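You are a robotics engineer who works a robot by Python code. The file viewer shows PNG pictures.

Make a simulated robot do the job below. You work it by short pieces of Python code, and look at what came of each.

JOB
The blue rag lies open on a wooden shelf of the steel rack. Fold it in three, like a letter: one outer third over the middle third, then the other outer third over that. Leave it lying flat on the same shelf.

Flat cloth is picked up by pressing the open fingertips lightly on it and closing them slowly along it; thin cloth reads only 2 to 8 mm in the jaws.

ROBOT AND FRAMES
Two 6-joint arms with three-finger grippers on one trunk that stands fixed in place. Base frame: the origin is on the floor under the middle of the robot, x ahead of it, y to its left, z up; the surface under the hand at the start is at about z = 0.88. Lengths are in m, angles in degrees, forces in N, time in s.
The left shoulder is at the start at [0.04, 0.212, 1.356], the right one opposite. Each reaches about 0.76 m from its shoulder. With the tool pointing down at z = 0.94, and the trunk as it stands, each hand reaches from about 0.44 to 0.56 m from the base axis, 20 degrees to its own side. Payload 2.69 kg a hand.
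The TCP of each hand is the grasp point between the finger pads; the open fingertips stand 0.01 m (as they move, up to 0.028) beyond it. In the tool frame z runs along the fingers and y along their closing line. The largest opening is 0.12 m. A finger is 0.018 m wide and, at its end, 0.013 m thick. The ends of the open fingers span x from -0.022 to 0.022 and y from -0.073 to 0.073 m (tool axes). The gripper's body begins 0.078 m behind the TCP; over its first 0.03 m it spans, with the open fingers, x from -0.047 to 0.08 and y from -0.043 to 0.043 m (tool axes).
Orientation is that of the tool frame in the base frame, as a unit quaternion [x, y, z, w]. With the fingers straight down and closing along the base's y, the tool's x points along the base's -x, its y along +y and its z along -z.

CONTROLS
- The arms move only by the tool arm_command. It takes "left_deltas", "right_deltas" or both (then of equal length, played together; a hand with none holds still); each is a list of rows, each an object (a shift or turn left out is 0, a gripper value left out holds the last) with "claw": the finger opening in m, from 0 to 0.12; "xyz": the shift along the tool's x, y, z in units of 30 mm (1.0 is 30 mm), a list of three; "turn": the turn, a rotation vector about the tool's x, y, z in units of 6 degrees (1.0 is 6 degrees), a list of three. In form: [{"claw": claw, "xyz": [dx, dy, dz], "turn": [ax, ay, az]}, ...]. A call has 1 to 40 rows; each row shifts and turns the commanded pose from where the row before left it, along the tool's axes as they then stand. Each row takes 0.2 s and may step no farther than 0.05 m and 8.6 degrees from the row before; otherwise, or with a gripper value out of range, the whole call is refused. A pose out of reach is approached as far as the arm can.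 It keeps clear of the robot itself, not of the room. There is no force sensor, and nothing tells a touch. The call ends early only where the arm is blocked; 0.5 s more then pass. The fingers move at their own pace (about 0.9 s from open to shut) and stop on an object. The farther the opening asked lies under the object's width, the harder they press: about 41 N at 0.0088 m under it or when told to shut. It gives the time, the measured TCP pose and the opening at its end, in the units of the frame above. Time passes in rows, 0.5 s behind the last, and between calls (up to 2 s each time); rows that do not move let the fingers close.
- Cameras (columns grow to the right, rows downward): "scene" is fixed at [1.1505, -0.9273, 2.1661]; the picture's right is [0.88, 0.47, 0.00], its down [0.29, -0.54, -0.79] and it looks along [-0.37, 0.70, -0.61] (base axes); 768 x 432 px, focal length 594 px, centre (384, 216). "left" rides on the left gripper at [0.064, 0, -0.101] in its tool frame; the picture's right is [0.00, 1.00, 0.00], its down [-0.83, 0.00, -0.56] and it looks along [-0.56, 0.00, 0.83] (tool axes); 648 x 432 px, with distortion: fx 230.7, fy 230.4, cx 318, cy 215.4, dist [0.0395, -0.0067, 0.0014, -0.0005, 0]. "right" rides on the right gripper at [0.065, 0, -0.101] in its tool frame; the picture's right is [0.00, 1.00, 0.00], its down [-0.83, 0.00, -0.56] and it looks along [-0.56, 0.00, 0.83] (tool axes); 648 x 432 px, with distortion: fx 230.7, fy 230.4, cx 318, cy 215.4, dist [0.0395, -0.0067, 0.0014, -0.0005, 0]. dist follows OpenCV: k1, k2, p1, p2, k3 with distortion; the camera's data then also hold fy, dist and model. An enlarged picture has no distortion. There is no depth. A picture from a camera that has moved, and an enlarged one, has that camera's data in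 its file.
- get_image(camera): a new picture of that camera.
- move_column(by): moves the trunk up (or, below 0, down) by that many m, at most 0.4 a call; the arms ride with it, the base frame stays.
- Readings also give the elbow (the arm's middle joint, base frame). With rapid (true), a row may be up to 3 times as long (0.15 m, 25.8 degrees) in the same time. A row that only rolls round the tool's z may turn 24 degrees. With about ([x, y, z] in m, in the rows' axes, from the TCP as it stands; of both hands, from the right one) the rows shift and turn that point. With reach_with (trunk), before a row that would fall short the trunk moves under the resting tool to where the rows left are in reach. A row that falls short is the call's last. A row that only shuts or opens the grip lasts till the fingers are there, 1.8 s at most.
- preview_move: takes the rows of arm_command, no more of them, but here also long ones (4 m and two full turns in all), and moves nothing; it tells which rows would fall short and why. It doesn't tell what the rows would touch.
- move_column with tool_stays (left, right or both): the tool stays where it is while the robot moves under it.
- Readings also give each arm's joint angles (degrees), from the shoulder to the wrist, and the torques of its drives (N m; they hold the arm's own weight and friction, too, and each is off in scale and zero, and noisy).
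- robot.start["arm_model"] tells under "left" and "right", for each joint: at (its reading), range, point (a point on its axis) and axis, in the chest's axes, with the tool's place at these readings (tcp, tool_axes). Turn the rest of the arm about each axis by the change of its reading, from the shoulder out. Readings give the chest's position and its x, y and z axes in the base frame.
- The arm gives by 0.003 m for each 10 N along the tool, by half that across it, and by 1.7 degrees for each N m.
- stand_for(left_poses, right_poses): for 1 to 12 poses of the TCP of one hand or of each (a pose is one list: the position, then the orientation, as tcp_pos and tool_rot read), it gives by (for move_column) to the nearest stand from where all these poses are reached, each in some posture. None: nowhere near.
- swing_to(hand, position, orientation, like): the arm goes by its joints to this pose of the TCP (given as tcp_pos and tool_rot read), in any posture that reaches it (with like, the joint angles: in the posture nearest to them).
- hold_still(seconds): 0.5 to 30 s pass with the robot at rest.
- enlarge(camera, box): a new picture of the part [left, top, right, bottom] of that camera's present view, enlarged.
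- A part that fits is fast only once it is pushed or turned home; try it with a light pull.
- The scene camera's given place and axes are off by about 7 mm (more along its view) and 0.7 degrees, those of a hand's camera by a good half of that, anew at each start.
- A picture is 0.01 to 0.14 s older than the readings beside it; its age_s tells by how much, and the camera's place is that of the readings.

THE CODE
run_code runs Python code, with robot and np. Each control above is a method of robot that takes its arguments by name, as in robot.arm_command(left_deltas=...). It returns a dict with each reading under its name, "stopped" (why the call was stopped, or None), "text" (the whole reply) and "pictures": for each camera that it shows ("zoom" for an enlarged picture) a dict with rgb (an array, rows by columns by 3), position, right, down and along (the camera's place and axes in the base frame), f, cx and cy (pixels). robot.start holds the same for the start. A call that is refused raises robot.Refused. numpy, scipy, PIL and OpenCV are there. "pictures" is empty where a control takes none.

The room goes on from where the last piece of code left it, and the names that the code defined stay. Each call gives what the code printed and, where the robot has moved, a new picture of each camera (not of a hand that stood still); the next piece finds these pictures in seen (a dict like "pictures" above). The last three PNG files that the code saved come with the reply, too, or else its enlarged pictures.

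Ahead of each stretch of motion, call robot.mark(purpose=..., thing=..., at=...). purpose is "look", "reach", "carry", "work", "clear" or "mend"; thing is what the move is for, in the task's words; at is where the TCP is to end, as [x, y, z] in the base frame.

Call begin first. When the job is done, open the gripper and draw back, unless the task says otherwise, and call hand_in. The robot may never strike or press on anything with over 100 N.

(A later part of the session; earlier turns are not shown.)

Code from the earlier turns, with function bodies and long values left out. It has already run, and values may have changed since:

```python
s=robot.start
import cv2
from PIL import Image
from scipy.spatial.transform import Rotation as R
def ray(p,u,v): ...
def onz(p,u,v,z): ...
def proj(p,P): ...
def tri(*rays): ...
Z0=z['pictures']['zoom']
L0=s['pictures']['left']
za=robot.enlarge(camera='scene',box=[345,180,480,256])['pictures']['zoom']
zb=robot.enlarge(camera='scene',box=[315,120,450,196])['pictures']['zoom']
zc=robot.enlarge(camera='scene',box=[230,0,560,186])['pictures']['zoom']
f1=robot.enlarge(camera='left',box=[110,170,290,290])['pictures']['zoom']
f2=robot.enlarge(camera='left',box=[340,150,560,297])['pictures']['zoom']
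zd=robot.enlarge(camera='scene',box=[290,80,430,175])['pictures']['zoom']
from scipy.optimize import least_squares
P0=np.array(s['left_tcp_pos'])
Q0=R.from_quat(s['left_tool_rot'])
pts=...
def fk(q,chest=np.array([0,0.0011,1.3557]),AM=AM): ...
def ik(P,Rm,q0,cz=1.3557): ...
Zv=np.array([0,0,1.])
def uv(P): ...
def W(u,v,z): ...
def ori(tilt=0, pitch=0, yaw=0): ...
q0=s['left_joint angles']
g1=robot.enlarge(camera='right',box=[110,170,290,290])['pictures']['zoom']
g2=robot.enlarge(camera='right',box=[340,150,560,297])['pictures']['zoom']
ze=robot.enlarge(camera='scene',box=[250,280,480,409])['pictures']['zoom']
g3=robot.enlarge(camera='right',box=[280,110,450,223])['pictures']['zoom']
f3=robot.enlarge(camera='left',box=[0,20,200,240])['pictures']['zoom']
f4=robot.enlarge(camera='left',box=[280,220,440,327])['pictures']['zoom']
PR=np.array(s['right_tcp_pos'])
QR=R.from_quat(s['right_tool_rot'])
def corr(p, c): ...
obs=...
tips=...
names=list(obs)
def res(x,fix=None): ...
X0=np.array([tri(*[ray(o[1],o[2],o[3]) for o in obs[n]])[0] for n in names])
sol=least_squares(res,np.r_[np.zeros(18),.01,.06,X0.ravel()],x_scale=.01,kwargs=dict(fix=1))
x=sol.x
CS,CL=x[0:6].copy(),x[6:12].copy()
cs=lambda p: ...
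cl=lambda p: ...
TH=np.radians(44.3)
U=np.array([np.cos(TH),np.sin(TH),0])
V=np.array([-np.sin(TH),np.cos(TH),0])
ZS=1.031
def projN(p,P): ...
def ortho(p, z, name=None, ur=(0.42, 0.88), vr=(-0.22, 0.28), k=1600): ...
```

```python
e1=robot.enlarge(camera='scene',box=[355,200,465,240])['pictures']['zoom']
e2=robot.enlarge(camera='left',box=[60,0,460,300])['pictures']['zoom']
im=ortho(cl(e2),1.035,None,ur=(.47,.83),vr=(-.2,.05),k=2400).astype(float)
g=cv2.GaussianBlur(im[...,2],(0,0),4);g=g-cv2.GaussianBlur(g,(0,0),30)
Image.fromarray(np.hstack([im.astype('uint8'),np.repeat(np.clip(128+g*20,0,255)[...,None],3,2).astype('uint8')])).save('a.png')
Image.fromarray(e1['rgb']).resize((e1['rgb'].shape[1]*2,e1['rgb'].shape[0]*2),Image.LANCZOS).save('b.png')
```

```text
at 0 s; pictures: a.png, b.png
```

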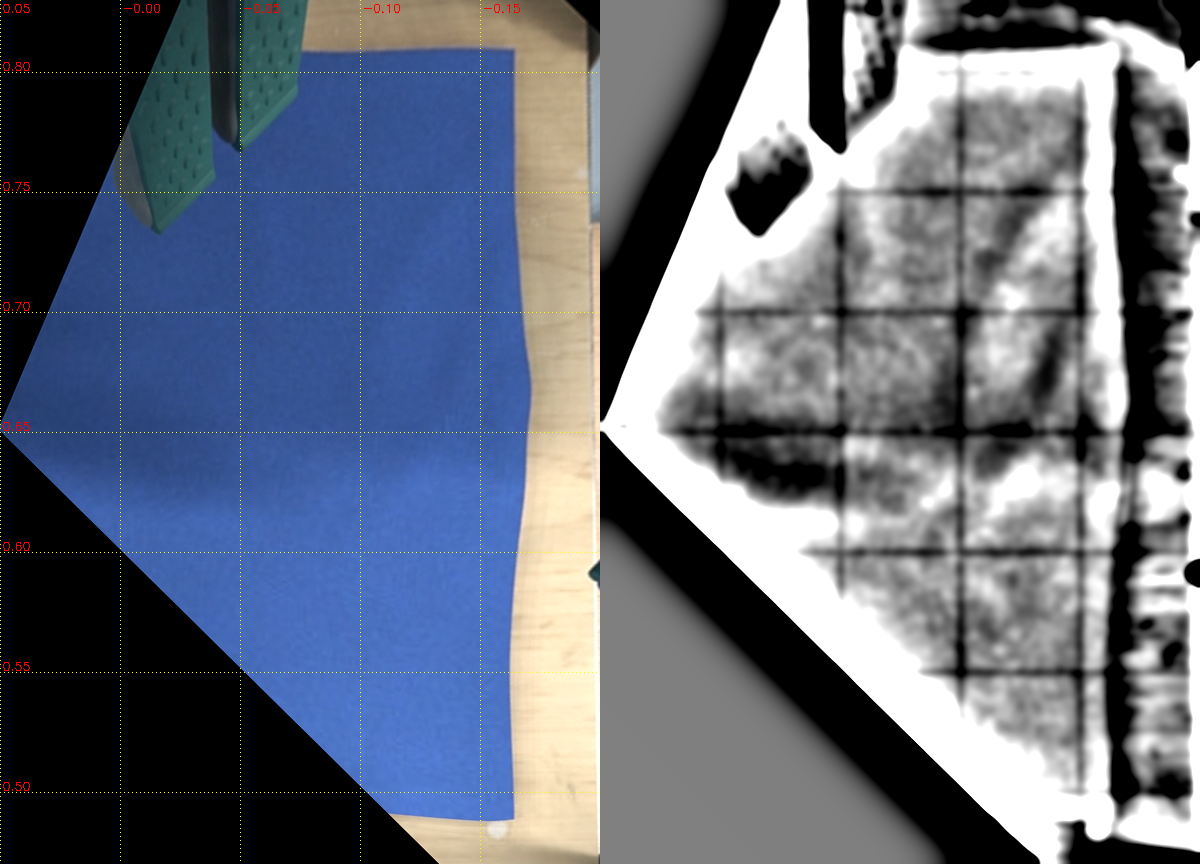

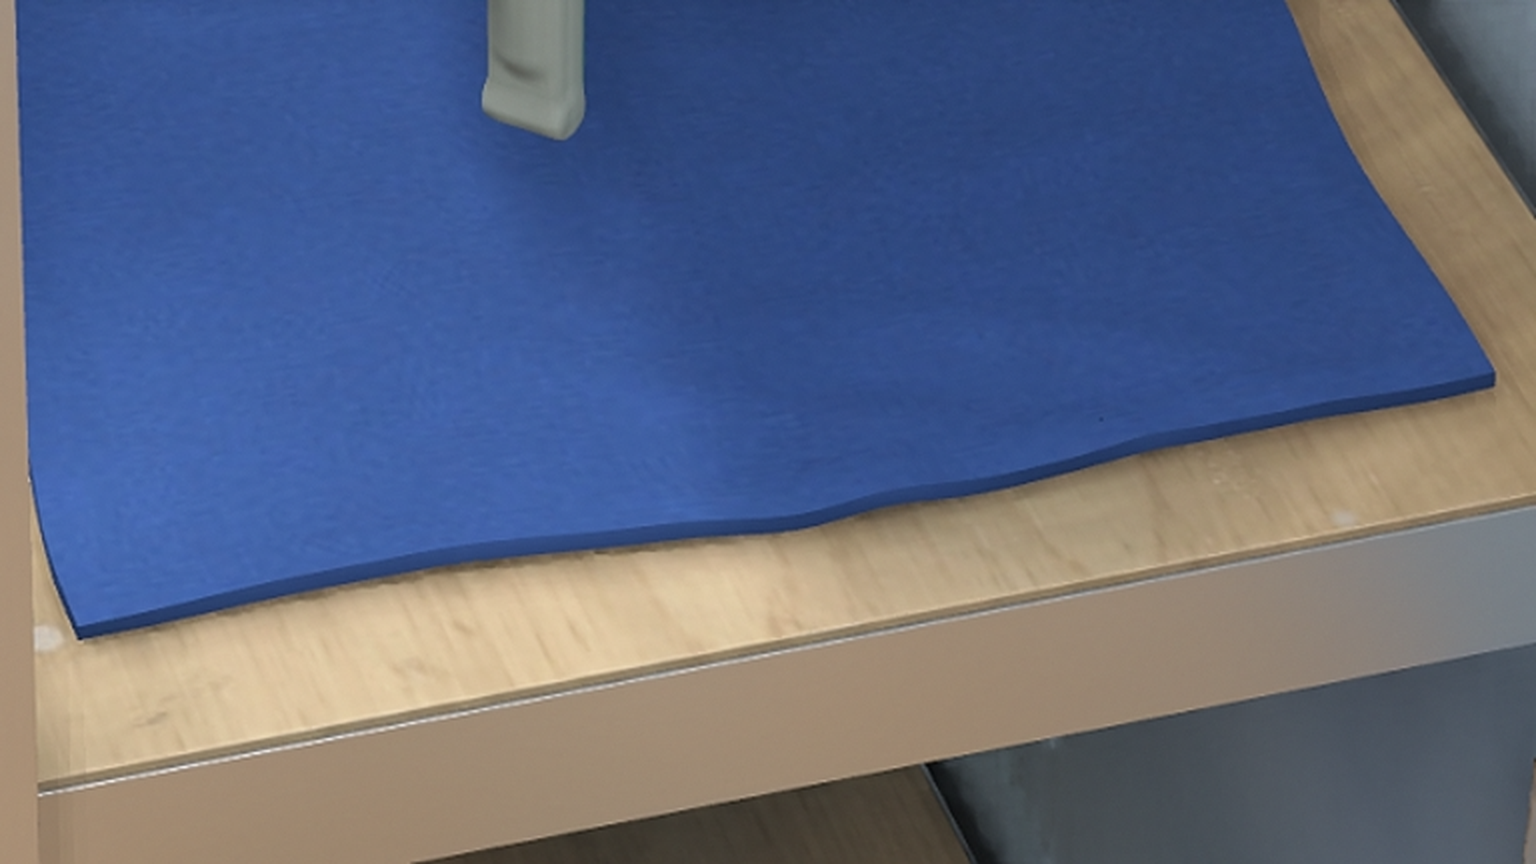

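```python
def minpitch(P,tilt,q0,cz=1.3557):
    for pt in range(0,40,1):
        q,e,pp=ik(P,ori(tilt,pt),q0,cz)
        if e<.02 and q[3]>20 and q[5]>-114.5:return pt,q,pp
    return None,q,pp
for cz in (1.3557,1.37,1.32):
  print(cz)
  for v,z,t in [(-.15,1.06,0),(-.15,1.06,-5),(-.12,1.06,0),(-.11,1.10,10),(-.08,1.14,20),(-.03,1.13,35),(.02,1.08,50),(.03,1.06,60),(.14,1.06,0),(.11,1.1,0),(.06,1.14,-10),(.02,1.12,-20),(-.02,1.07,-30),(-.02,1.07,-45)]:
    pt,q,pp=minpitch(W(.645,v,z),t,q0,cz)
    print((v,z,t),pt,q.round(0),'el',uv(pp[3]).round(3),'wr',uv(pp[5]).round(3))
```

```text
1.3557
(-0.15, 1.06, 0) 5 [ 70.  13.   0.  25.   2. -91.  32.] el [ 0.422 -0.023  1.285] wr [ 0.626 -0.15   1.28 ]
(-0.15, 1.06, -5) 8 [ 71.  10.   0.  23.  -5. -90.  34.] el [ 0.416 -0.034  1.288] wr [ 0.614 -0.169  1.277]
(-0.12, 1.06, 0) 0 [ 72.  17.   0.  21.   5. -93.  29.] el [ 0.433 -0.007  1.295] wr [ 0.645 -0.12   1.28 ]
(-0.11, 1.1, 10) 0 [  62.   23.    0.   48.   21. -107.   31.] el [0.437 0.032 1.254] wr [ 0.645 -0.072  1.317]
(-0.08, 1.14, 20) 0 [  57.   33.    0.   62.   40. -111.   35.] el [0.447 0.085 1.245] wr [ 0.645 -0.005  1.347]
(-0.03, 1.13, 35) 0 [ 40.  49.   0.  69.  71. -97.  36.] el [0.436 0.182 1.228] wr [0.645 0.096 1.311]
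(0.02, 1.08, 50) 0 [ 22.  58.   0.  59. 100. -79.  15.] el [0.411 0.244 1.222] wr [0.645 0.189 1.222]
(0.03, 1.06, 60) 0 [ 22.  55.   0.  46. 111. -79.  -1.] el [0.409 0.236 1.212] wr [0.645 0.221 1.17 ]
(0.14, 1.06, 0) 0 [  31.   55.    0.   67.   47. -107.   25.] el [0.425 0.22  1.228] wr [0.645 0.14  1.28 ]
(0.11, 1.1, 0) 2 [  37.   53.    0.   73.   44. -114.   29.] el [0.433 0.202 1.232] wr [0.637 0.11  1.32 ]
(0.06, 1.14, -10) 33 [  28.   44.    0.  107.   16. -114.   37.] el [0.408 0.186 1.183] wr [0.525 0.028 1.322]
(0.02, 1.12, -20) 34 [  33.   25.    0.   99.  -13. -114.   20.] el [0.386 0.097 1.15 ] wr [ 0.522 -0.043  1.292]
(-0.02, 1.07, -30) 3 [  67.   15.    0.   25.  -22. -105.   25.] el [ 0.425 -0.01   1.273] wr [ 0.633 -0.13   1.261]
(-0.02, 1.07, -45) 12 [  66.    9.    0.   21.  -40. -102.   27.] el [ 0.406 -0.035  1.262] wr [ 0.599 -0.172  1.222]
1.37
(-0.15, 1.06, 0) 6 [ 68.  13.   0.  26.   2. -90.  33.] el [ 0.419 -0.021  1.287] wr [ 0.622 -0.15   1.279]
(-0.15, 1.06, -5) 9 [ 69.  10.   0.  24.  -6. -89.  34.] el [ 0.413 -0.033  1.291] wr [ 0.611 -0.169  1.277]
(-0.12, 1.06, 0) 1 [ 69.  17.   0.  23.   5. -92.  29.] el [ 0.43  -0.006  1.295] wr [ 0.641 -0.12   1.28 ]
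(-0.11, 1.1, 10) 0 [  61.   23.    0.   47.   21. -105.   31.] el [0.435 0.033 1.263] wr [ 0.645 -0.072  1.317]
(-0.08, 1.14, 20) 0 [  55.   33.    0.   62.   40. -109.   35.] el [0.444 0.087 1.252] wr [ 0.645 -0.005  1.347]
(-0.03, 1.13, 35) 0 [ 39.  49.   0.  68.  71. -95.  34.] el [0.433 0.183 1.237] wr [0.645 0.096 1.311]
(0.02, 1.08, 50) 0 [ 22.  56.   0.  57.  99. -78.  13.] el [0.41  0.239 1.231] wr [0.645 0.189 1.222]
(0.03, 1.06, 60) 0 [ 24.  54.   0.  41. 109. -80.  -4.] el [0.41  0.227 1.222] wr [0.645 0.221 1.17 ]
(0.14, 1.06, 0) 0 [  30.   55.    0.   66.   47. -105.   24.] el [0.422 0.219 1.237] wr [0.645 0.14  1.28 ]
(0.11, 1.1, 0) 0 [  38.   51.    0.   69.   42. -114.   27.] el [0.434 0.195 1.243] wr [0.645 0.11  1.32 ]
(0.06, 1.14, -10) 30 [  28.   43.    0.  104.   17. -114.   36.] el [0.407 0.182 1.195] wr [0.535 0.027 1.328]
(0.02, 1.12, -20) 31 [  34.   25.    0.   96.  -12. -114.   21.] el [0.387 0.095 1.166] wr [ 0.532 -0.045  1.298]
(-0.02, 1.07, -30) 4 [  65.   15.    0.   26.  -22. -104.   26.] el [ 0.422 -0.009  1.277] wr [ 0.63 -0.13  1.26]
(-0.02, 1.07, -45) 14 [  61.    9.    0.   26.  -41. -101.   27.] el [ 0.4   -0.031  1.256] wr [ 0.592 -0.171  1.221]
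1.32
(-0.15, 1.06, 0) 4 [ 73.  13.   0.  26.   2. -97.  32.] el [ 0.426 -0.024  1.266] wr [ 0.63 -0.15  1.28]
(-0.15, 1.06, -5) 7 [ 74.  11.   0.  25.  -5. -96.  33.] el [ 0.419 -0.035  1.268] wr [ 0.618 -0.169  1.278]
(-0.12, 1.06, 0) 0 [  72.   17.    0.   28.    5. -101.   29.] el [ 0.434 -0.006  1.261] wr [ 0.645 -0.12   1.28 ]
(-0.11, 1.1, 10) 0 [  66.   23.    0.   49.   20. -111.   31.] el [0.442 0.028 1.235] wr [ 0.645 -0.072  1.317]
(-0.08, 1.14, 20) 5 [  57.   34.    0.   70.   39. -114.   40.] el [0.448 0.086 1.212] wr [ 0.626 -0.005  1.346]
(-0.03, 1.13, 35) 0 [  45.   50.    0.   70.   70. -101.   38.] el [0.444 0.177 1.207] wr [0.645 0.096 1.311]
(0.02, 1.08, 50) 0 [ 23.  61.   0.  63. 102. -80.  20.] el [0.414 0.253 1.202] wr [0.645 0.189 1.222]
(0.03, 1.06, 60) 0 [ 19.  60.   0.  53. 114. -78.   6.] el [0.408 0.254 1.19 ] wr [0.645 0.221 1.17 ]
(0.14, 1.06, 0) 0 [  35.   57.    0.   69.   48. -113.   26.] el [0.431 0.22  1.206] wr [0.645 0.14  1.28 ]
(0.11, 1.1, 0) 9 [  35.   58.    0.   84.   49. -114.   36.] el [0.43  0.224 1.207] wr [0.611 0.11  1.318]
(0.06, 1.14, -10) None [  29.   46.    0.  113.   16. -115.   37.] el [0.412 0.192 1.156] wr [0.506 0.031 1.308]
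(0.02, 1.12, -20) None [  34.   26.    0.  105.  -15. -115.   17.] el [0.389 0.097 1.118] wr [ 0.506 -0.039  1.278]
(-0.02, 1.07, -30) 1 [  73.   16.    0.   22.  -23. -109.   23.] el [ 0.431 -0.013  1.264] wr [ 0.641 -0.13   1.261]
(-0.02, 1.07, -45) 10 [  68.   10.    0.   24.  -41. -107.   23.] el [ 0.411 -0.035  1.239] wr [ 0.607 -0.174  1.223]
at 0 s; pictures: none, as the robot has not moved
```

```python
from scipy.spatial.transform import Slerp
cmd={'P':P0.copy(),'R':Q0.as_matrix(),'w':0.12}
def mkrows(poses):
    P,Rm=cmd['P'].copy(),cmd['R'].copy();rows=[]
    for p,r,w in poses:
        d=Rm.T@(p-P);t=R.from_matrix(Rm.T@r).as_rotvec()
        rows.append({'claw':float(round(w,5)),'xyz':[float(a) for a in d/.03],'turn':[float(a) for a in np.degrees(t)/6]})
        P,Rm=p.copy(),r.copy()
    return rows
def report(r):
    P=np.array(r['left_tcp_pos']);Q=R.from_quat(r['left_tool_rot'])
    print('stopped',r['stopped'],'t',r['time_s'],'tcp',uv(P),'err',(uv(P)-uv(cmd['P']))*1000,'rot err',np.degrees(R.from_matrix(cmd['R'].T@Q.as_matrix()).as_rotvec()).round(2),'w',r['left_width'])
    print(' q',r['left_joint angles'],'tau',r['left_joint torques'],'chest',r['chest position'])
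def play(poses,**k):
    global last
    rows=mkrows(poses)
    last=robot.arm_command(left_deltas=rows,**k)
    cmd['P'],cmd['R'],cmd['w']=poses[-1][0].copy(),poses[-1][1].copy(),poses[-1][2]
    report(last);return last
def line(p,r,w,n,ease=True,frm=None):
    a=frm or (cmd['P'],cmd['R'],cmd['w'])
    sl=Slerp([0,1],R.from_matrix([a[1],r]));out=[]
    for i in range(1,n+1):
        t=i/n
        if ease:t=.5*t+.5*(3*t*t-2*t**3)
        out.append((a[0]+(p-a[0])*t,sl(min(t,1)).as_matrix(),a[2]+(w-a[2])*t))
    return out
tgt=W(.645,-.143,1.078)
ps=line(tgt,ori(0,5),.042,8)
print(robot.preview_move(left_deltas=mkrows(ps))['text'])
robot.mark(purpose='reach',thing='blue rag',at=[float(a) for a in W(.645,-.143,1.06)])
r=play(ps)
```

```text
every row is in reach
stopped None t 2.1 tcp [ 0.6453 -0.1427  1.0775] err [ 0.329   0.3303 -0.5   ] rot err [-0.24  0.08 -0.29] w 0.0418
 q [67.7, 14.0, 0.0, 34.1, 2.5, -98.3, 32.2] tau [14.56, 1.1, 1.13, 5.54, 0.09, -0.06, -0.11] chest [0.0001, 0.0008, 1.3557]
at 2 s; pictures: scene, left
```

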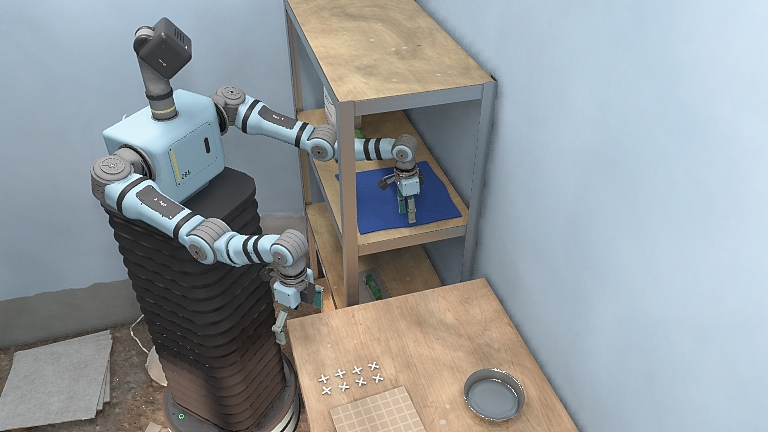

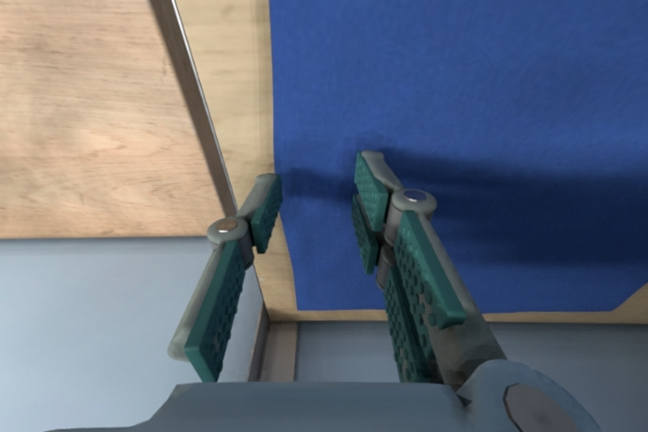

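```python
L1=seen['left'];S1=seen['scene']
h1=robot.enlarge(camera='left',box=[230,130,420,257])['pictures']['zoom']
h2=robot.enlarge(camera='left',box=[240,250,380,343])['pictures']['zoom']
h3=robot.enlarge(camera='scene',box=[350,165,478,237])['pictures']['zoom']
```

```text
at 2 s; pictures: 020_zoom.png, 021_zoom.png, 022_zoom.png
```

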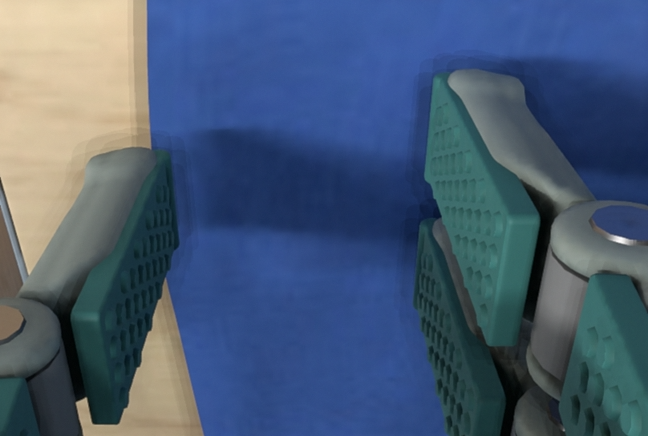

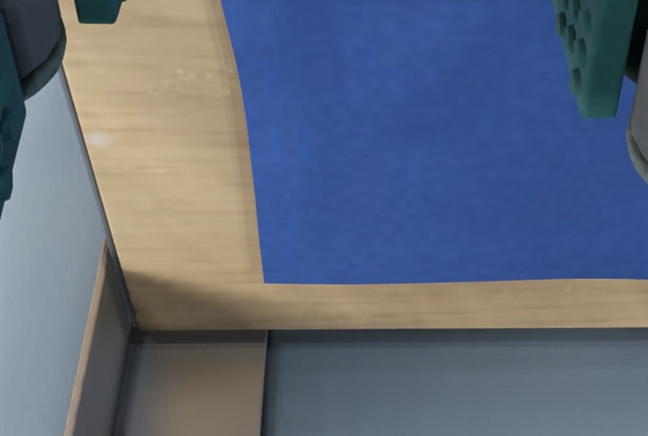

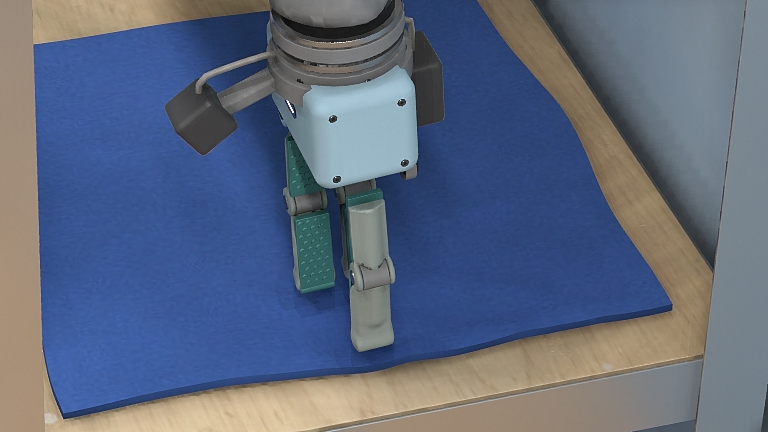

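```python
P1=np.array(last['left_tcp_pos']);Q1=R.from_quat(last['left_tool_rot'])
def tipx(p,u,v,tx,P,Q):
    o,d=ray(p,u,v);ot=Q.inv().apply(o-P);dt=Q.inv().apply(d)
    return ot+dt*(tx-ot[0])/dt[0]
for (a,b,tx) in [(171,151,.009),(179,245,-.009),(433,72,.022),(425,178,.004),(420,220,-.004),(415,303,-.022)]:print(tipx(cl(h1),a,b,tx,P1,Q1))
print('open:')
for p,(a,b),t in pts:print(tipx(cl(p),a,b,t[0],P0,Q0))
P,e=tri(ray(cl(h1),433,72),ray(cs(h3),301,293));print('tip',uv(P),e,Q1.inv().apply(P-P1))
P,e=tri(ray(cl(h1),425,178),ray(cs(h3),334,287));print('tip',uv(P),e,Q1.inv().apply(P-P1))
print('NB',[uv(a) if i==0 else a for i,a in enumerate(tri(ray(cl(h2),264,283),ray(cl(f4),353,265),ray(cs(za),665,203)))])
print('NB hand',[uv(a) if i==0 else a for i,a in enumerate(tri(ray(cl(h2),264,283),ray(cl(f4),353,265)))])
print('spot hand',[uv(a) if i==0 else a for i,a in enumerate(tri(ray(cl(h2),99,139),ray(cl(f4),172,226)))])
print('edge',[uv(onz(cl(h1),a,b,1.035)) for a,b in [(147,20),(150,140),(168,290),(203,435)]])
# knuckle centres
print('knuckle open',tipx(cl(L0),589,227,.034,P0,Q0),'now',tipx(cl(L1),414,195,.034,P1,Q1))
```

```text
[ 0.009  -0.0202  0.0269]
[-0.009  -0.0206  0.0272]
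[0.022  0.0214 0.0265]
[0.004  0.0217 0.0268]
[-0.004   0.0215  0.0269]
[-0.022   0.0221  0.0278]
open:
[ 0.009  -0.0608  0.0105]
[-0.009  -0.0605  0.0099]
[0.022  0.0603 0.0097]
[0.004  0.0604 0.0096]
[-0.004   0.0608  0.0103]
[-0.022   0.0602  0.0095]
tip [ 0.6249 -0.1213  1.0494] [np.float64(0.0005542876390234096), np.float64(0.0005542876390232318)] [0.0226 0.0214 0.0263]
tip [ 0.6429 -0.121   1.0496] [np.float64(0.000995154542961826), np.float64(0.0009951545429616113)] [0.0047 0.0216 0.0276]
NB [array([ 0.8106, -0.1643,  1.0348]), [np.float64(0.00019950478291482868), np.float64(0.00011241841040835252), np.float64(0.0001775483766564815)]]
NB hand [array([ 0.8107, -0.1643,  1.0348]), [np.float64(0.00013463363868715218), np.float64(0.0001346336386871076)]]
spot hand [array([ 0.763 , -0.1962,  1.0297]), [np.float64(6.67988704492438e-05), np.float64(6.679887044920481e-05)]]
edge [array([ 0.6226, -0.167 ,  1.035 ]), array([ 0.6446, -0.1692,  1.035 ]), array([ 0.6797, -0.1696,  1.035 ]), array([ 0.7254, -0.1658,  1.035 ])]
knuckle open [ 0.034   0.0546 -0.0553] now [ 0.034   0.0249 -0.0435]
at 2 s; pictures: none, as the robot has not moved
```

```python
r=play(line(W(.645,-.143,1.0605),ori(0,3.5),.042,4))
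h1=robot.enlarge(camera='left',box=[230,130,420,257])['pictures']['zoom']
h3=robot.enlarge(camera='scene',box=[350,175,478,247])['pictures']['zoom']
```

```text
stopped None t 3.5 tcp [ 0.644  -0.1429  1.0635] err [-1.0118  0.1018  3.    ] rot err [ 0.13 -0.16 -0.01] w 0.0418
 q [69.5, 14.1, 0.0, 26.6, 3.2, -93.5, 31.6] tau [12.91, 0.59, 1.45, 4.58, 0.33, -0.24, 0.06] chest [-0.0005, -0.001, 1.3566]
at 3 s; pictures: scene, left, 024_zoom.png, 025_zoom.png
```

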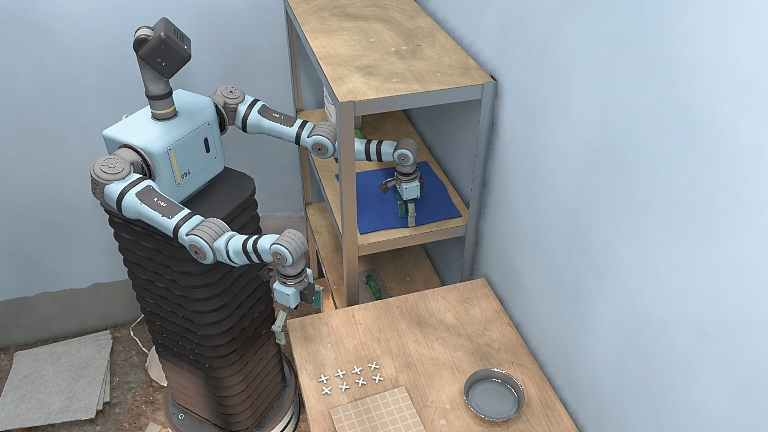

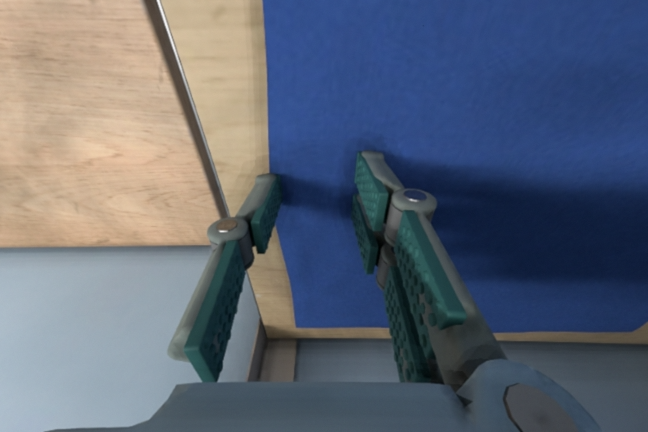

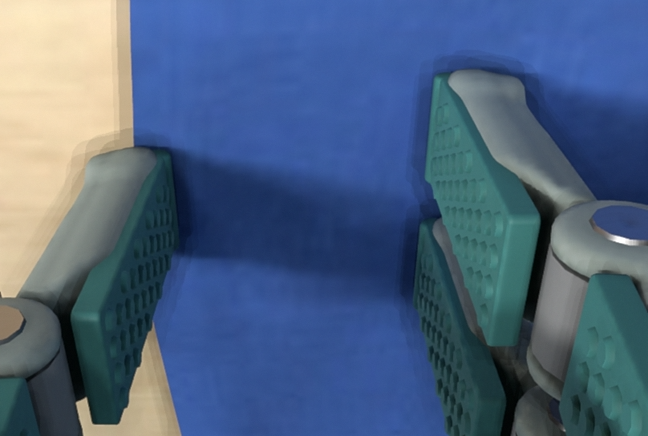

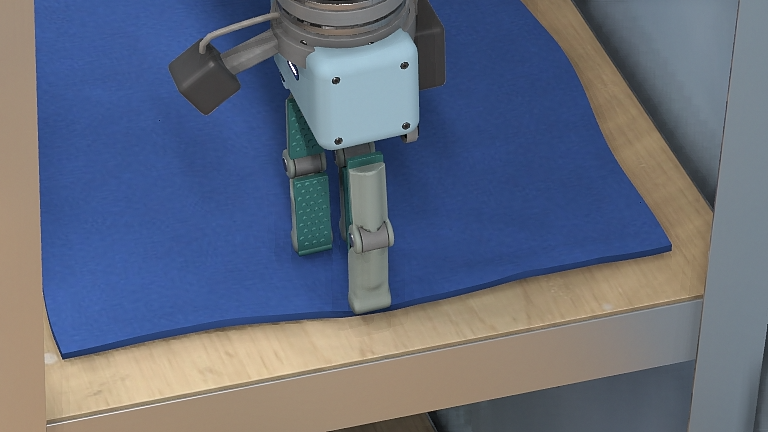

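```python
ws=[.037,.032,.027,.022,.017,.012,.007,0.0]
ps=[(W(.645,-.143+min(.042-w,.034)/2,1.0605),ori(-1,3.5-2*min(1,(i+1)/6)),w) for i,w in enumerate(ws)]
ps.append(ps[-1])
robot.mark(purpose='reach',thing='blue rag',at=[float(a) for a in ps[-1][0]])
r=play(ps)
h1=robot.enlarge(camera='left',box=[200,100,440,260])['pictures']['zoom']
h3=robot.enlarge(camera='scene',box=[350,175,478,247])['pictures']['zoom']
```

```text
stopped None t 5.9 tcp [ 0.6446 -0.1258  1.0631] err [-0.4422  0.1513  2.6   ] rot err [-0.06 -0.16 -0.13] w 0.0049
 q [70.5, 15.7, 0.0, 24.2, 3.6, -94.5, 29.9] tau [12.97, 0.59, 1.58, 4.74, 0.15, -0.18, 0.02] chest [-0.0005, -0.001, 1.3566]
at 6 s; pictures: scene, left, 028_zoom.png, 029_zoom.png
```

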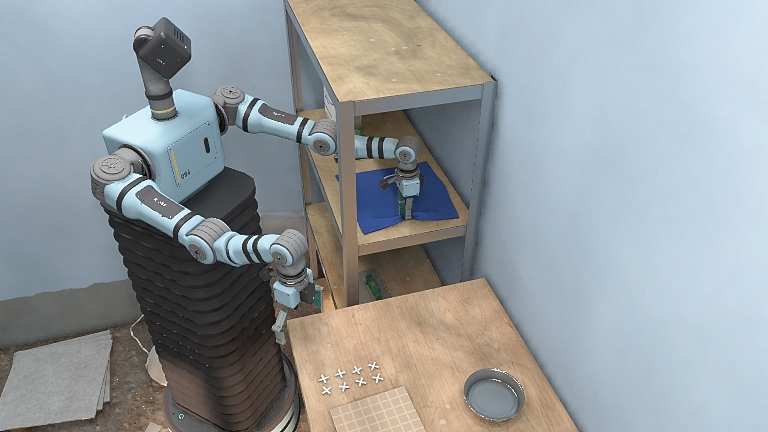

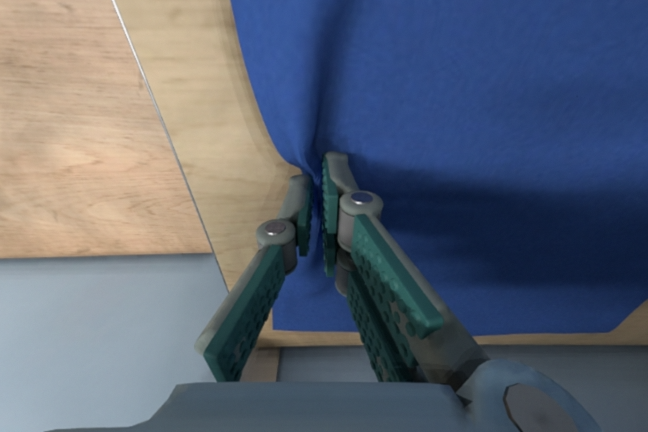

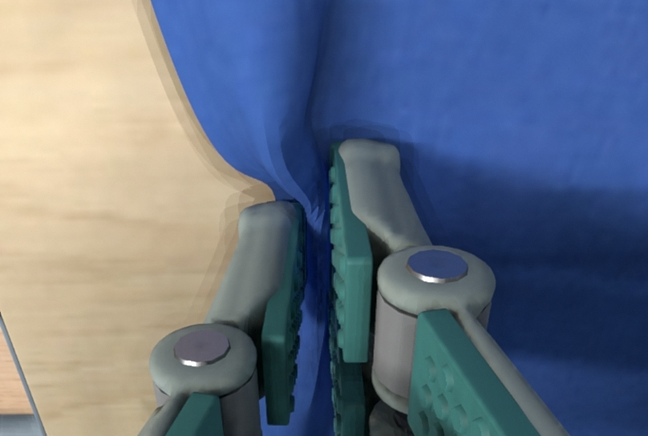

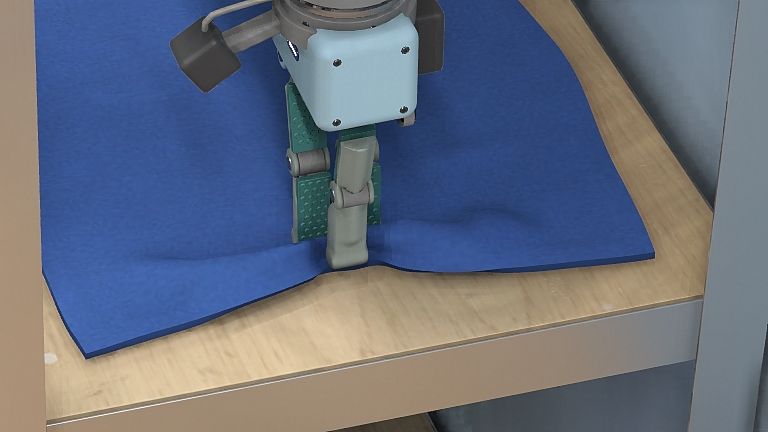

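```python
EXT=.028
def tp(v,z,tilt,pitch=0,w=0.,u=.646,yaw=0):
    r=ori(tilt,pitch,yaw);return (W(u,v,z)-EXT*r[:,2],r,w)
ps=[tp(-.125,1.042,1,1),tp(-.121,1.057,5),tp(-.113,1.074,10),tp(-.101,1.089,16),tp(-.087,1.100,22),tp(-.072,1.107,28),tp(-.060,1.109,32)]
print(robot.preview_move(left_deltas=mkrows(ps))['text'])
robot.mark(purpose='work',thing='blue rag',at=[float(a) for a in tp(.012,1.045,55)[0]])
r=play(ps)
h3=robot.enlarge(camera='scene',box=[325,145,478,245])['pictures']['zoom']
```

```text
every row is in reach
stopped None t 7.9 tcp [ 0.6446 -0.0449  1.1321] err [-1.3708  0.2842 -0.6453] rot err [-0.26 -0.11 -0.  ] w 0.0049
 q [44.5, 45.3, 0.0, 68.4, 63.3, -100.7, 36.8] tau [11.24, 6.69, 1.33, 4.47, 0.68, 0.32, 0.02] chest [0.0018, 0.0002, 1.3556]
at 8 s; pictures: scene, left, 033_zoom.png
```

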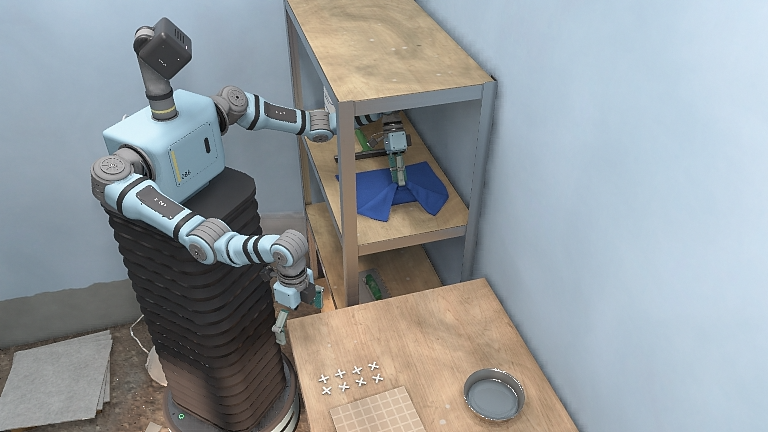

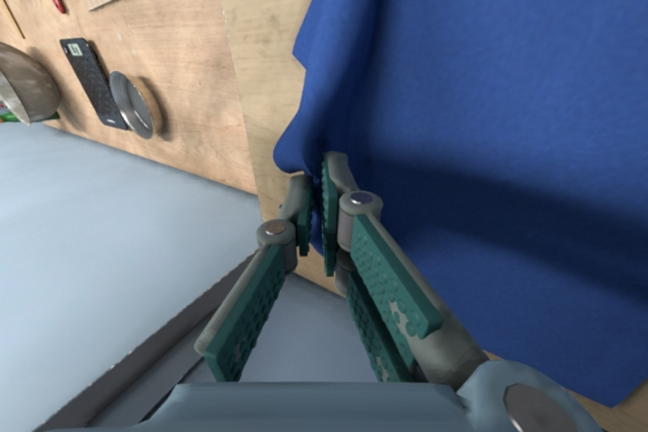

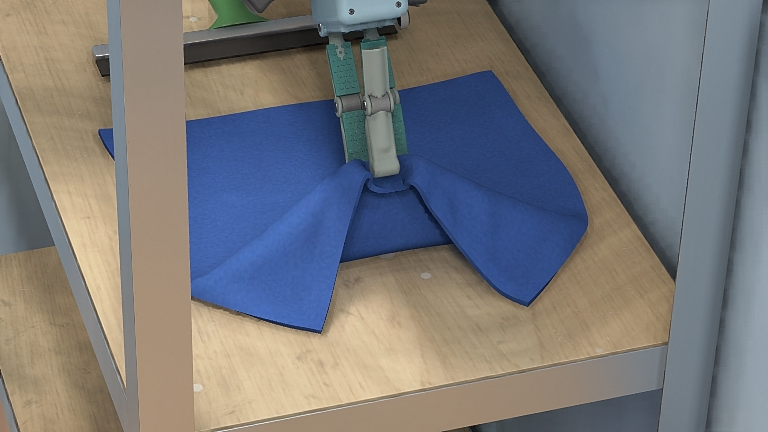

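```python
ortho(cs(h3),1.035,'o1.png')
print('corners',uv(onz(cs(h3),321,331,1.035)),uv(onz(cs(h3),527,303,1.035)),'far',uv(onz(cs(h3),99,129,1.035)),uv(onz(cs(h3),491,71,1.035)))
print('bend',uv(onz(cs(h3),345,261,1.036)),uv(onz(cs(h3),445,245,1.036)))
h4=robot.enlarge(camera='scene',box=[355,165,455,225])['pictures']['zoom']
Image.fromarray(h4['rgb']).save('b.png')
```

```text
corners [ 0.5799 -0.1298  1.035 ] [ 0.7303 -0.1392  1.035 ] far [0.484  0.1578 1.035 ] [0.8056 0.1531 1.035 ]
bend [ 0.6192 -0.0579  1.036 ] [ 0.6954 -0.0593  1.036 ]
at 8 s; pictures: o1.png, b.png
```

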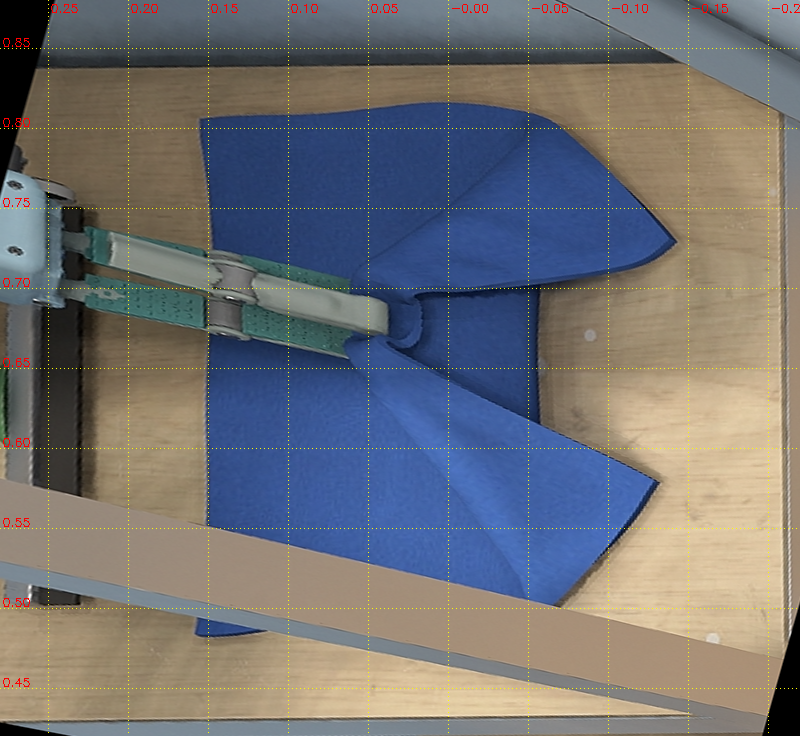

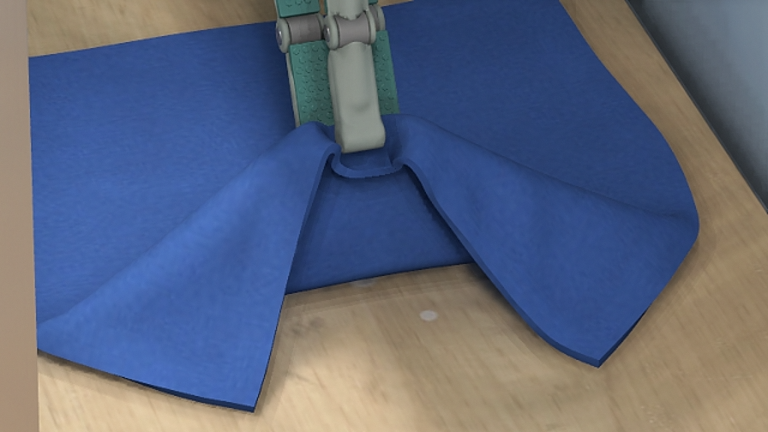

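```python
ps=[tp(-.044,1.106,34),tp(-.028,1.096,36),tp(-.014,1.081,38),tp(-.004,1.064,40),tp(.001,1.052,40),tp(.002,1.048,40)]
r=play(ps)
h3=robot.enlarge(camera='scene',box=[325,145,478,245])['pictures']['zoom']
ortho(cs(h3),1.037,'o1.png');Image.fromarray(h3['rgb']).save('b.png')
```

```text
stopped None t 9.8 tcp [0.6446 0.0208 1.0692] err [-1.3955  0.8187 -0.2492] rot err [-0.06 -0.03  0.03] w 0.0049
 q [25.2, 56.1, 0.0, 63.1, 86.3, -83.0, 22.5] tau [8.27, 10.07, 1.91, 3.34, 0.98, 0.33, -0.08] chest [0.0017, 0.0002, 1.3556]
at 10 s; pictures: scene, left, o1.png, b.png
```

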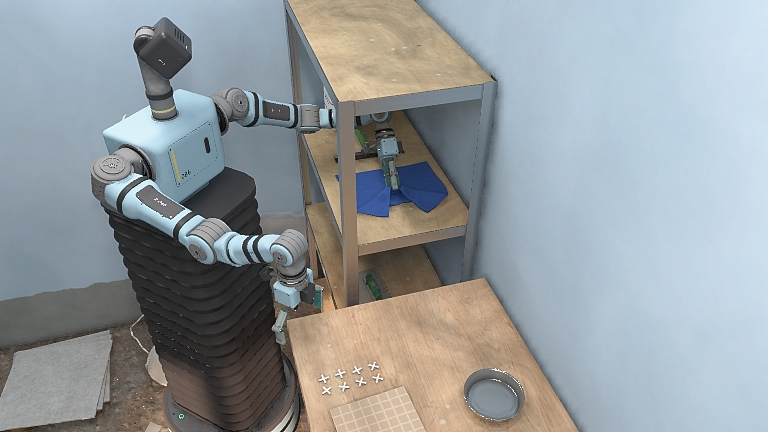

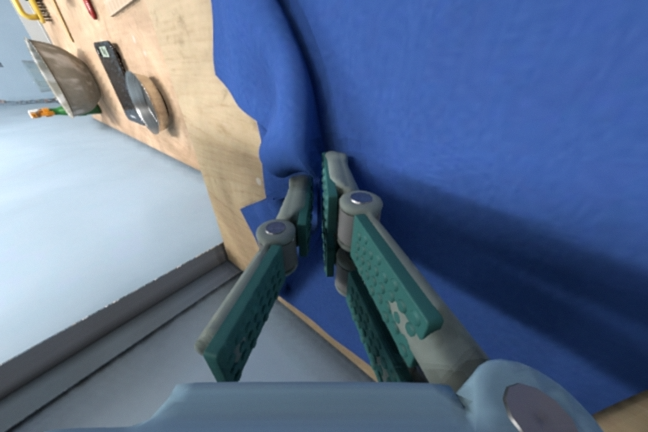

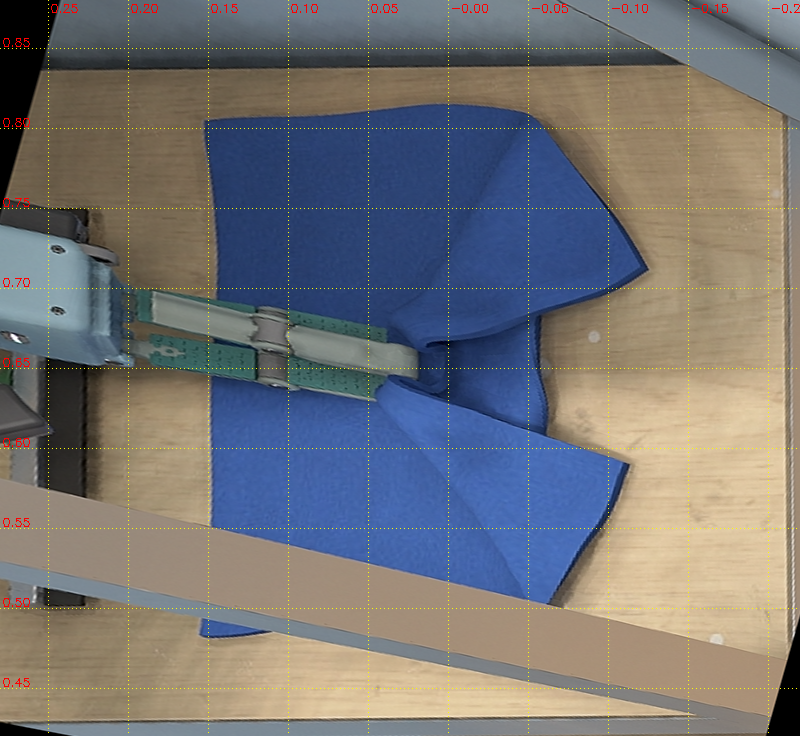

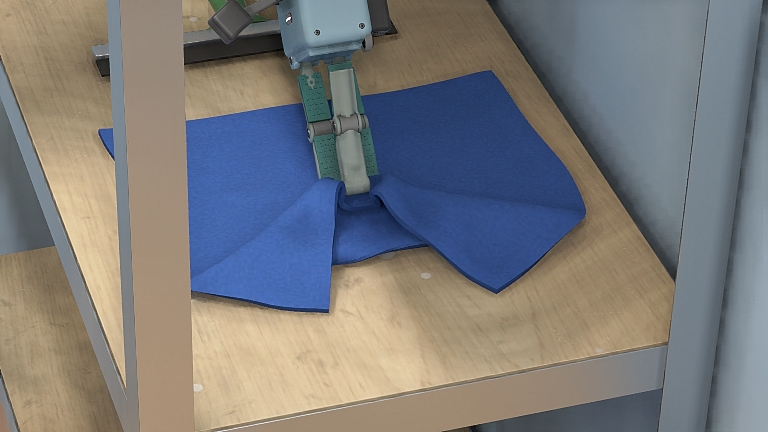

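```python
def ori2(yaw,tilt,pitch):return R.from_rotvec(Zv*np.radians(yaw)).as_matrix()@ori(tilt,pitch)
def tq(u,v,z,yaw,tilt,pitch,w):
    r=ori2(yaw,tilt,pitch);return (W(u,v,z)-EXT*r[:,2],r,w)
def check(ps,q=None,show=True):
    q=q or last['left_joint angles']
    for p,r,w in ps:
        q,e,pp=ik(p,r,q)
        if show:print(uv(p+EXT*r[:,2]).round(3),q.round(0),round(e,2),'el',uv(pp[3]).round(3),'wr',uv(pp[5]).round(3))
    return list(q)
def spline(keys,n):
    # keys: rows of (u,v,z,yaw,tilt,pitch,w); n: rows per segment
    from scipy.interpolate import PchipInterpolator
    t=np.r_[0,np.cumsum(n)];f=PchipInterpolator(t,np.array(keys,float))
    return [tq(*f(i)) for i in range(1,t[-1]+1)]
print('corner',uv(onz(cs(h3),497,289,1.035)),uv(onz(cs(h3),328,309,1.035)))
rel=spline([(.646,.002,1.048,0,40,0,0),(.646,.004,1.056,0,38,0,.024),(.646,.018,1.082,0,32,0,.03)],[2,2])
rel[0]=(rel[0][0],rel[0][1],.014)
go=spline([(.646,.018,1.082,0,32,0,.03),(.675,-.03,1.095,-10,14,8,.034),(.722,-.098,1.058,-20,-4,16,.036)],[3,5])
check(rel+go)
print(robot.preview_move(left_deltas=mkrows(rel+go))['text'])
```

```text
corner [ 0.7151 -0.1181  1.035 ] [ 0.5917 -0.1073  1.035 ]
[0.646 0.003 1.05 ] [ 26.  56.   0.  63.  85. -84.  23.] 0.0 el [0.417 0.229 1.221] wr [0.646 0.16  1.243]
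[0.646 0.004 1.056] [ 27.  56.   0.  64.  83. -86.  25.] 0.0 el [0.418 0.229 1.223] wr [0.646 0.157 1.252]
[0.646 0.009 1.066] [ 29.  57.   0.  66.  81. -88.  27.] 0.0 el [0.421 0.229 1.228] wr [0.646 0.154 1.268]
[0.646 0.018 1.082] [ 32.  57.   0.  68.  78. -93.  30.] 0.0 el [0.426 0.227 1.236] wr [0.646 0.15  1.293]
[0.656 0.001 1.089] [  41.   51.    0.   67.   63. -101.   29.] 0.0 el [0.437 0.187 1.233] wr [0.65  0.108 1.314]
[ 0.665 -0.015  1.094] [  48.   44.    0.   66.   49. -106.   25.] 0.0 el [0.444 0.15  1.235] wr [0.651 0.069 1.327]
[ 0.675 -0.03   1.095] [  52.   39.    0.   63.   38. -107.   21.] 0.0 el [0.447 0.118 1.238] wr [0.651 0.035 1.334]
[ 0.685 -0.045  1.094] [  56.   34.    0.   60.   28. -107.   17.] 0.0 el [0.447 0.091 1.243] wr [0.651 0.004 1.335]
[ 0.694 -0.059  1.089] [  59.   30.    0.   56.   20. -104.   13.] 0.0 el [0.445 0.068 1.247] wr [ 0.651 -0.024  1.331]
[ 0.703 -0.072  1.082] [  61.   26.    0.   51.   13. -100.   10.] 0.0 el [0.442 0.048 1.252] wr [ 0.65  -0.049  1.323]
[ 0.713 -0.086  1.071] [ 63.  23.   0.  44.   7. -95.   7.] 0.0 el [0.439 0.031 1.259] wr [ 0.65  -0.071  1.311]
[ 0.722 -0.098  1.058] [ 66.  21.   0.  35.   2. -87.   6.] 0.0 el [0.437 0.015 1.272] wr [ 0.652 -0.09   1.296]
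every row is in reach
at 10 s; pictures: scene
```

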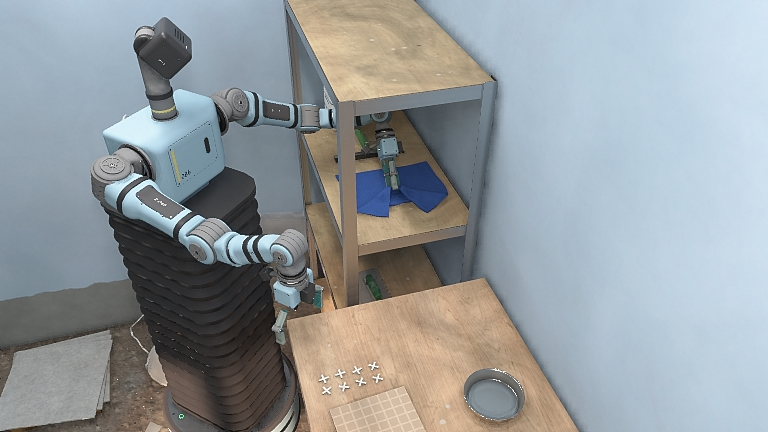

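```python
def setw(ps,ws):return [(p,r,ws[min(i,len(ws)-1)]) for i,(p,r,w) in enumerate(ps)]
rel=setw(rel,[.014,.024,.03,.03])
robot.mark(purpose='clear',thing='blue rag',at=[float(a) for a in rel[-1][0]])
r=play(rel)
h3=robot.enlarge(camera='scene',box=[325,145,478,245])['pictures']['zoom']
ortho(cs(h3),1.037,'o1.png');Image.fromarray(h3['rgb']).save('b.png')
```

```text
stopped None t 11.1 tcp [0.6449 0.0331 1.1064] err [-1.05    0.2171  0.6547] rot err [ 0.29 -0.17 -0.07] w 0.0304
 q [30.6, 58.0, 0.0, 68.3, 78.8, -92.3, 30.3] tau [8.67, 10.06, 1.09, 3.85, 0.73, 0.24, -0.04] chest [0.0014, 0.0001, 1.3556]
at 11 s; pictures: scene, left, o1.png, b.png
```

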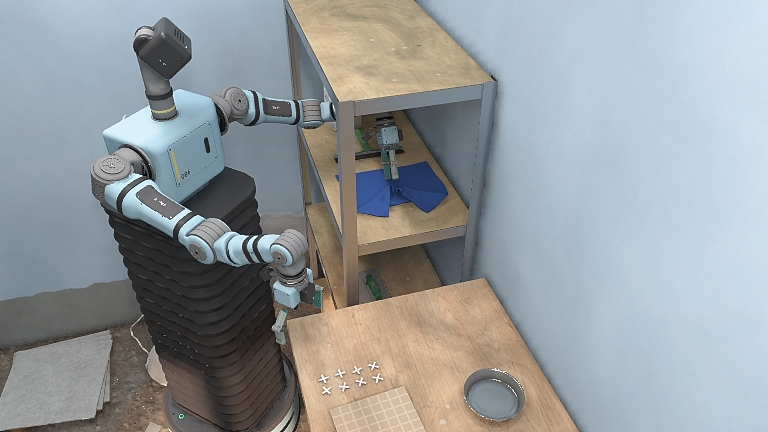

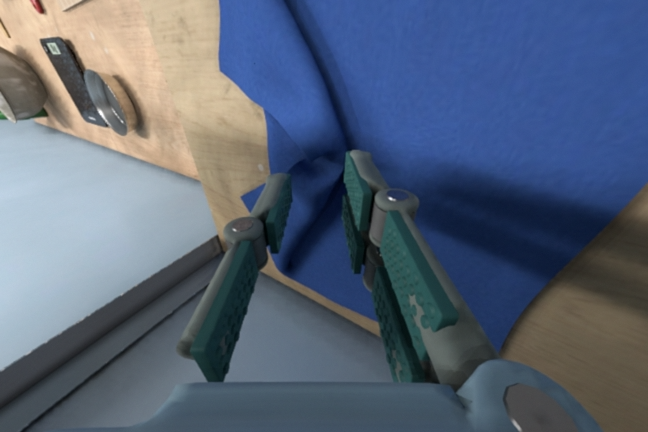

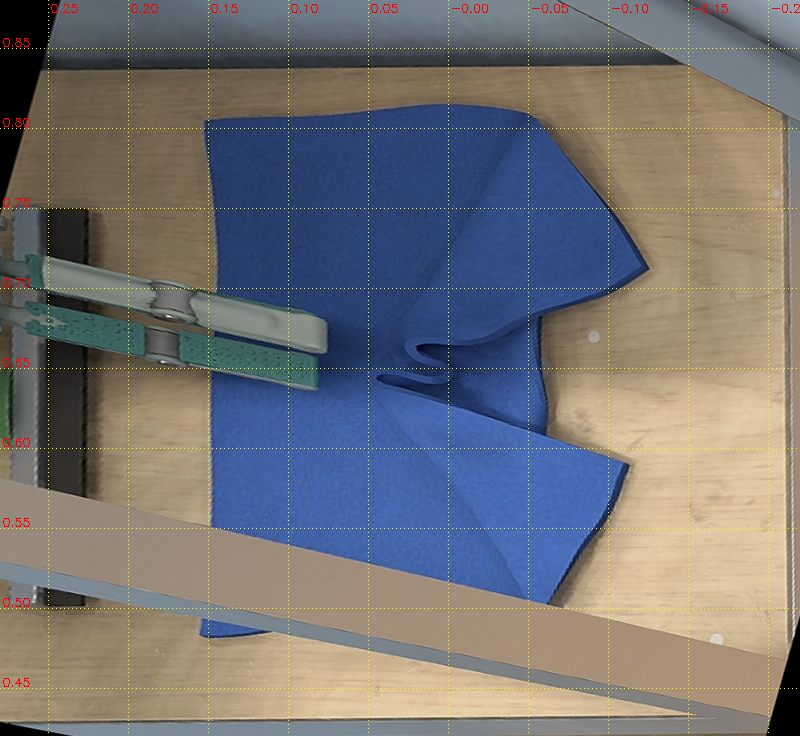

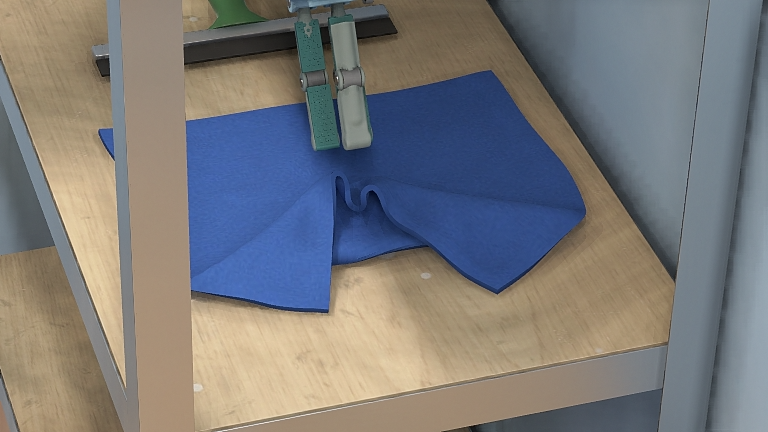

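```python
go=setw(spline([(.646,.018,1.082,0,32,0,.03),(.675,-.03,1.092,-10,14,8,.034),(.723,-.099,1.054,-20,-4,15,.036)],[3,5]),[.036])
print(robot.preview_move(left_deltas=mkrows(go))['text'])
robot.mark(purpose='reach',thing='blue rag',at=[float(a) for a in tq(.723,-.099,1.036,-20,-4,15,0)[0]])
r=play(go)
h1=robot.enlarge(camera='left',box=[200,100,440,260])['pictures']['zoom']
h3=robot.enlarge(camera='scene',box=[380,170,478,235])['pictures']['zoom']
```

```text
every row is in reach
stopped None t 13.1 tcp [ 0.7147 -0.098   1.0812] err [-0.8945  0.3154  0.22  ] rot err [-0.15  0.23 -0.09] w 0.0366
 q [68.7, 20.4, 0.0, 29.5, 1.7, -85.0, 5.8] tau [14.06, 2.07, 1.26, 5.58, 0.02, 0.1, -0.01] chest [0.0006, 0.0002, 1.3573]
at 13 s; pictures: scene, left, 046_zoom.png, 047_zoom.png
```

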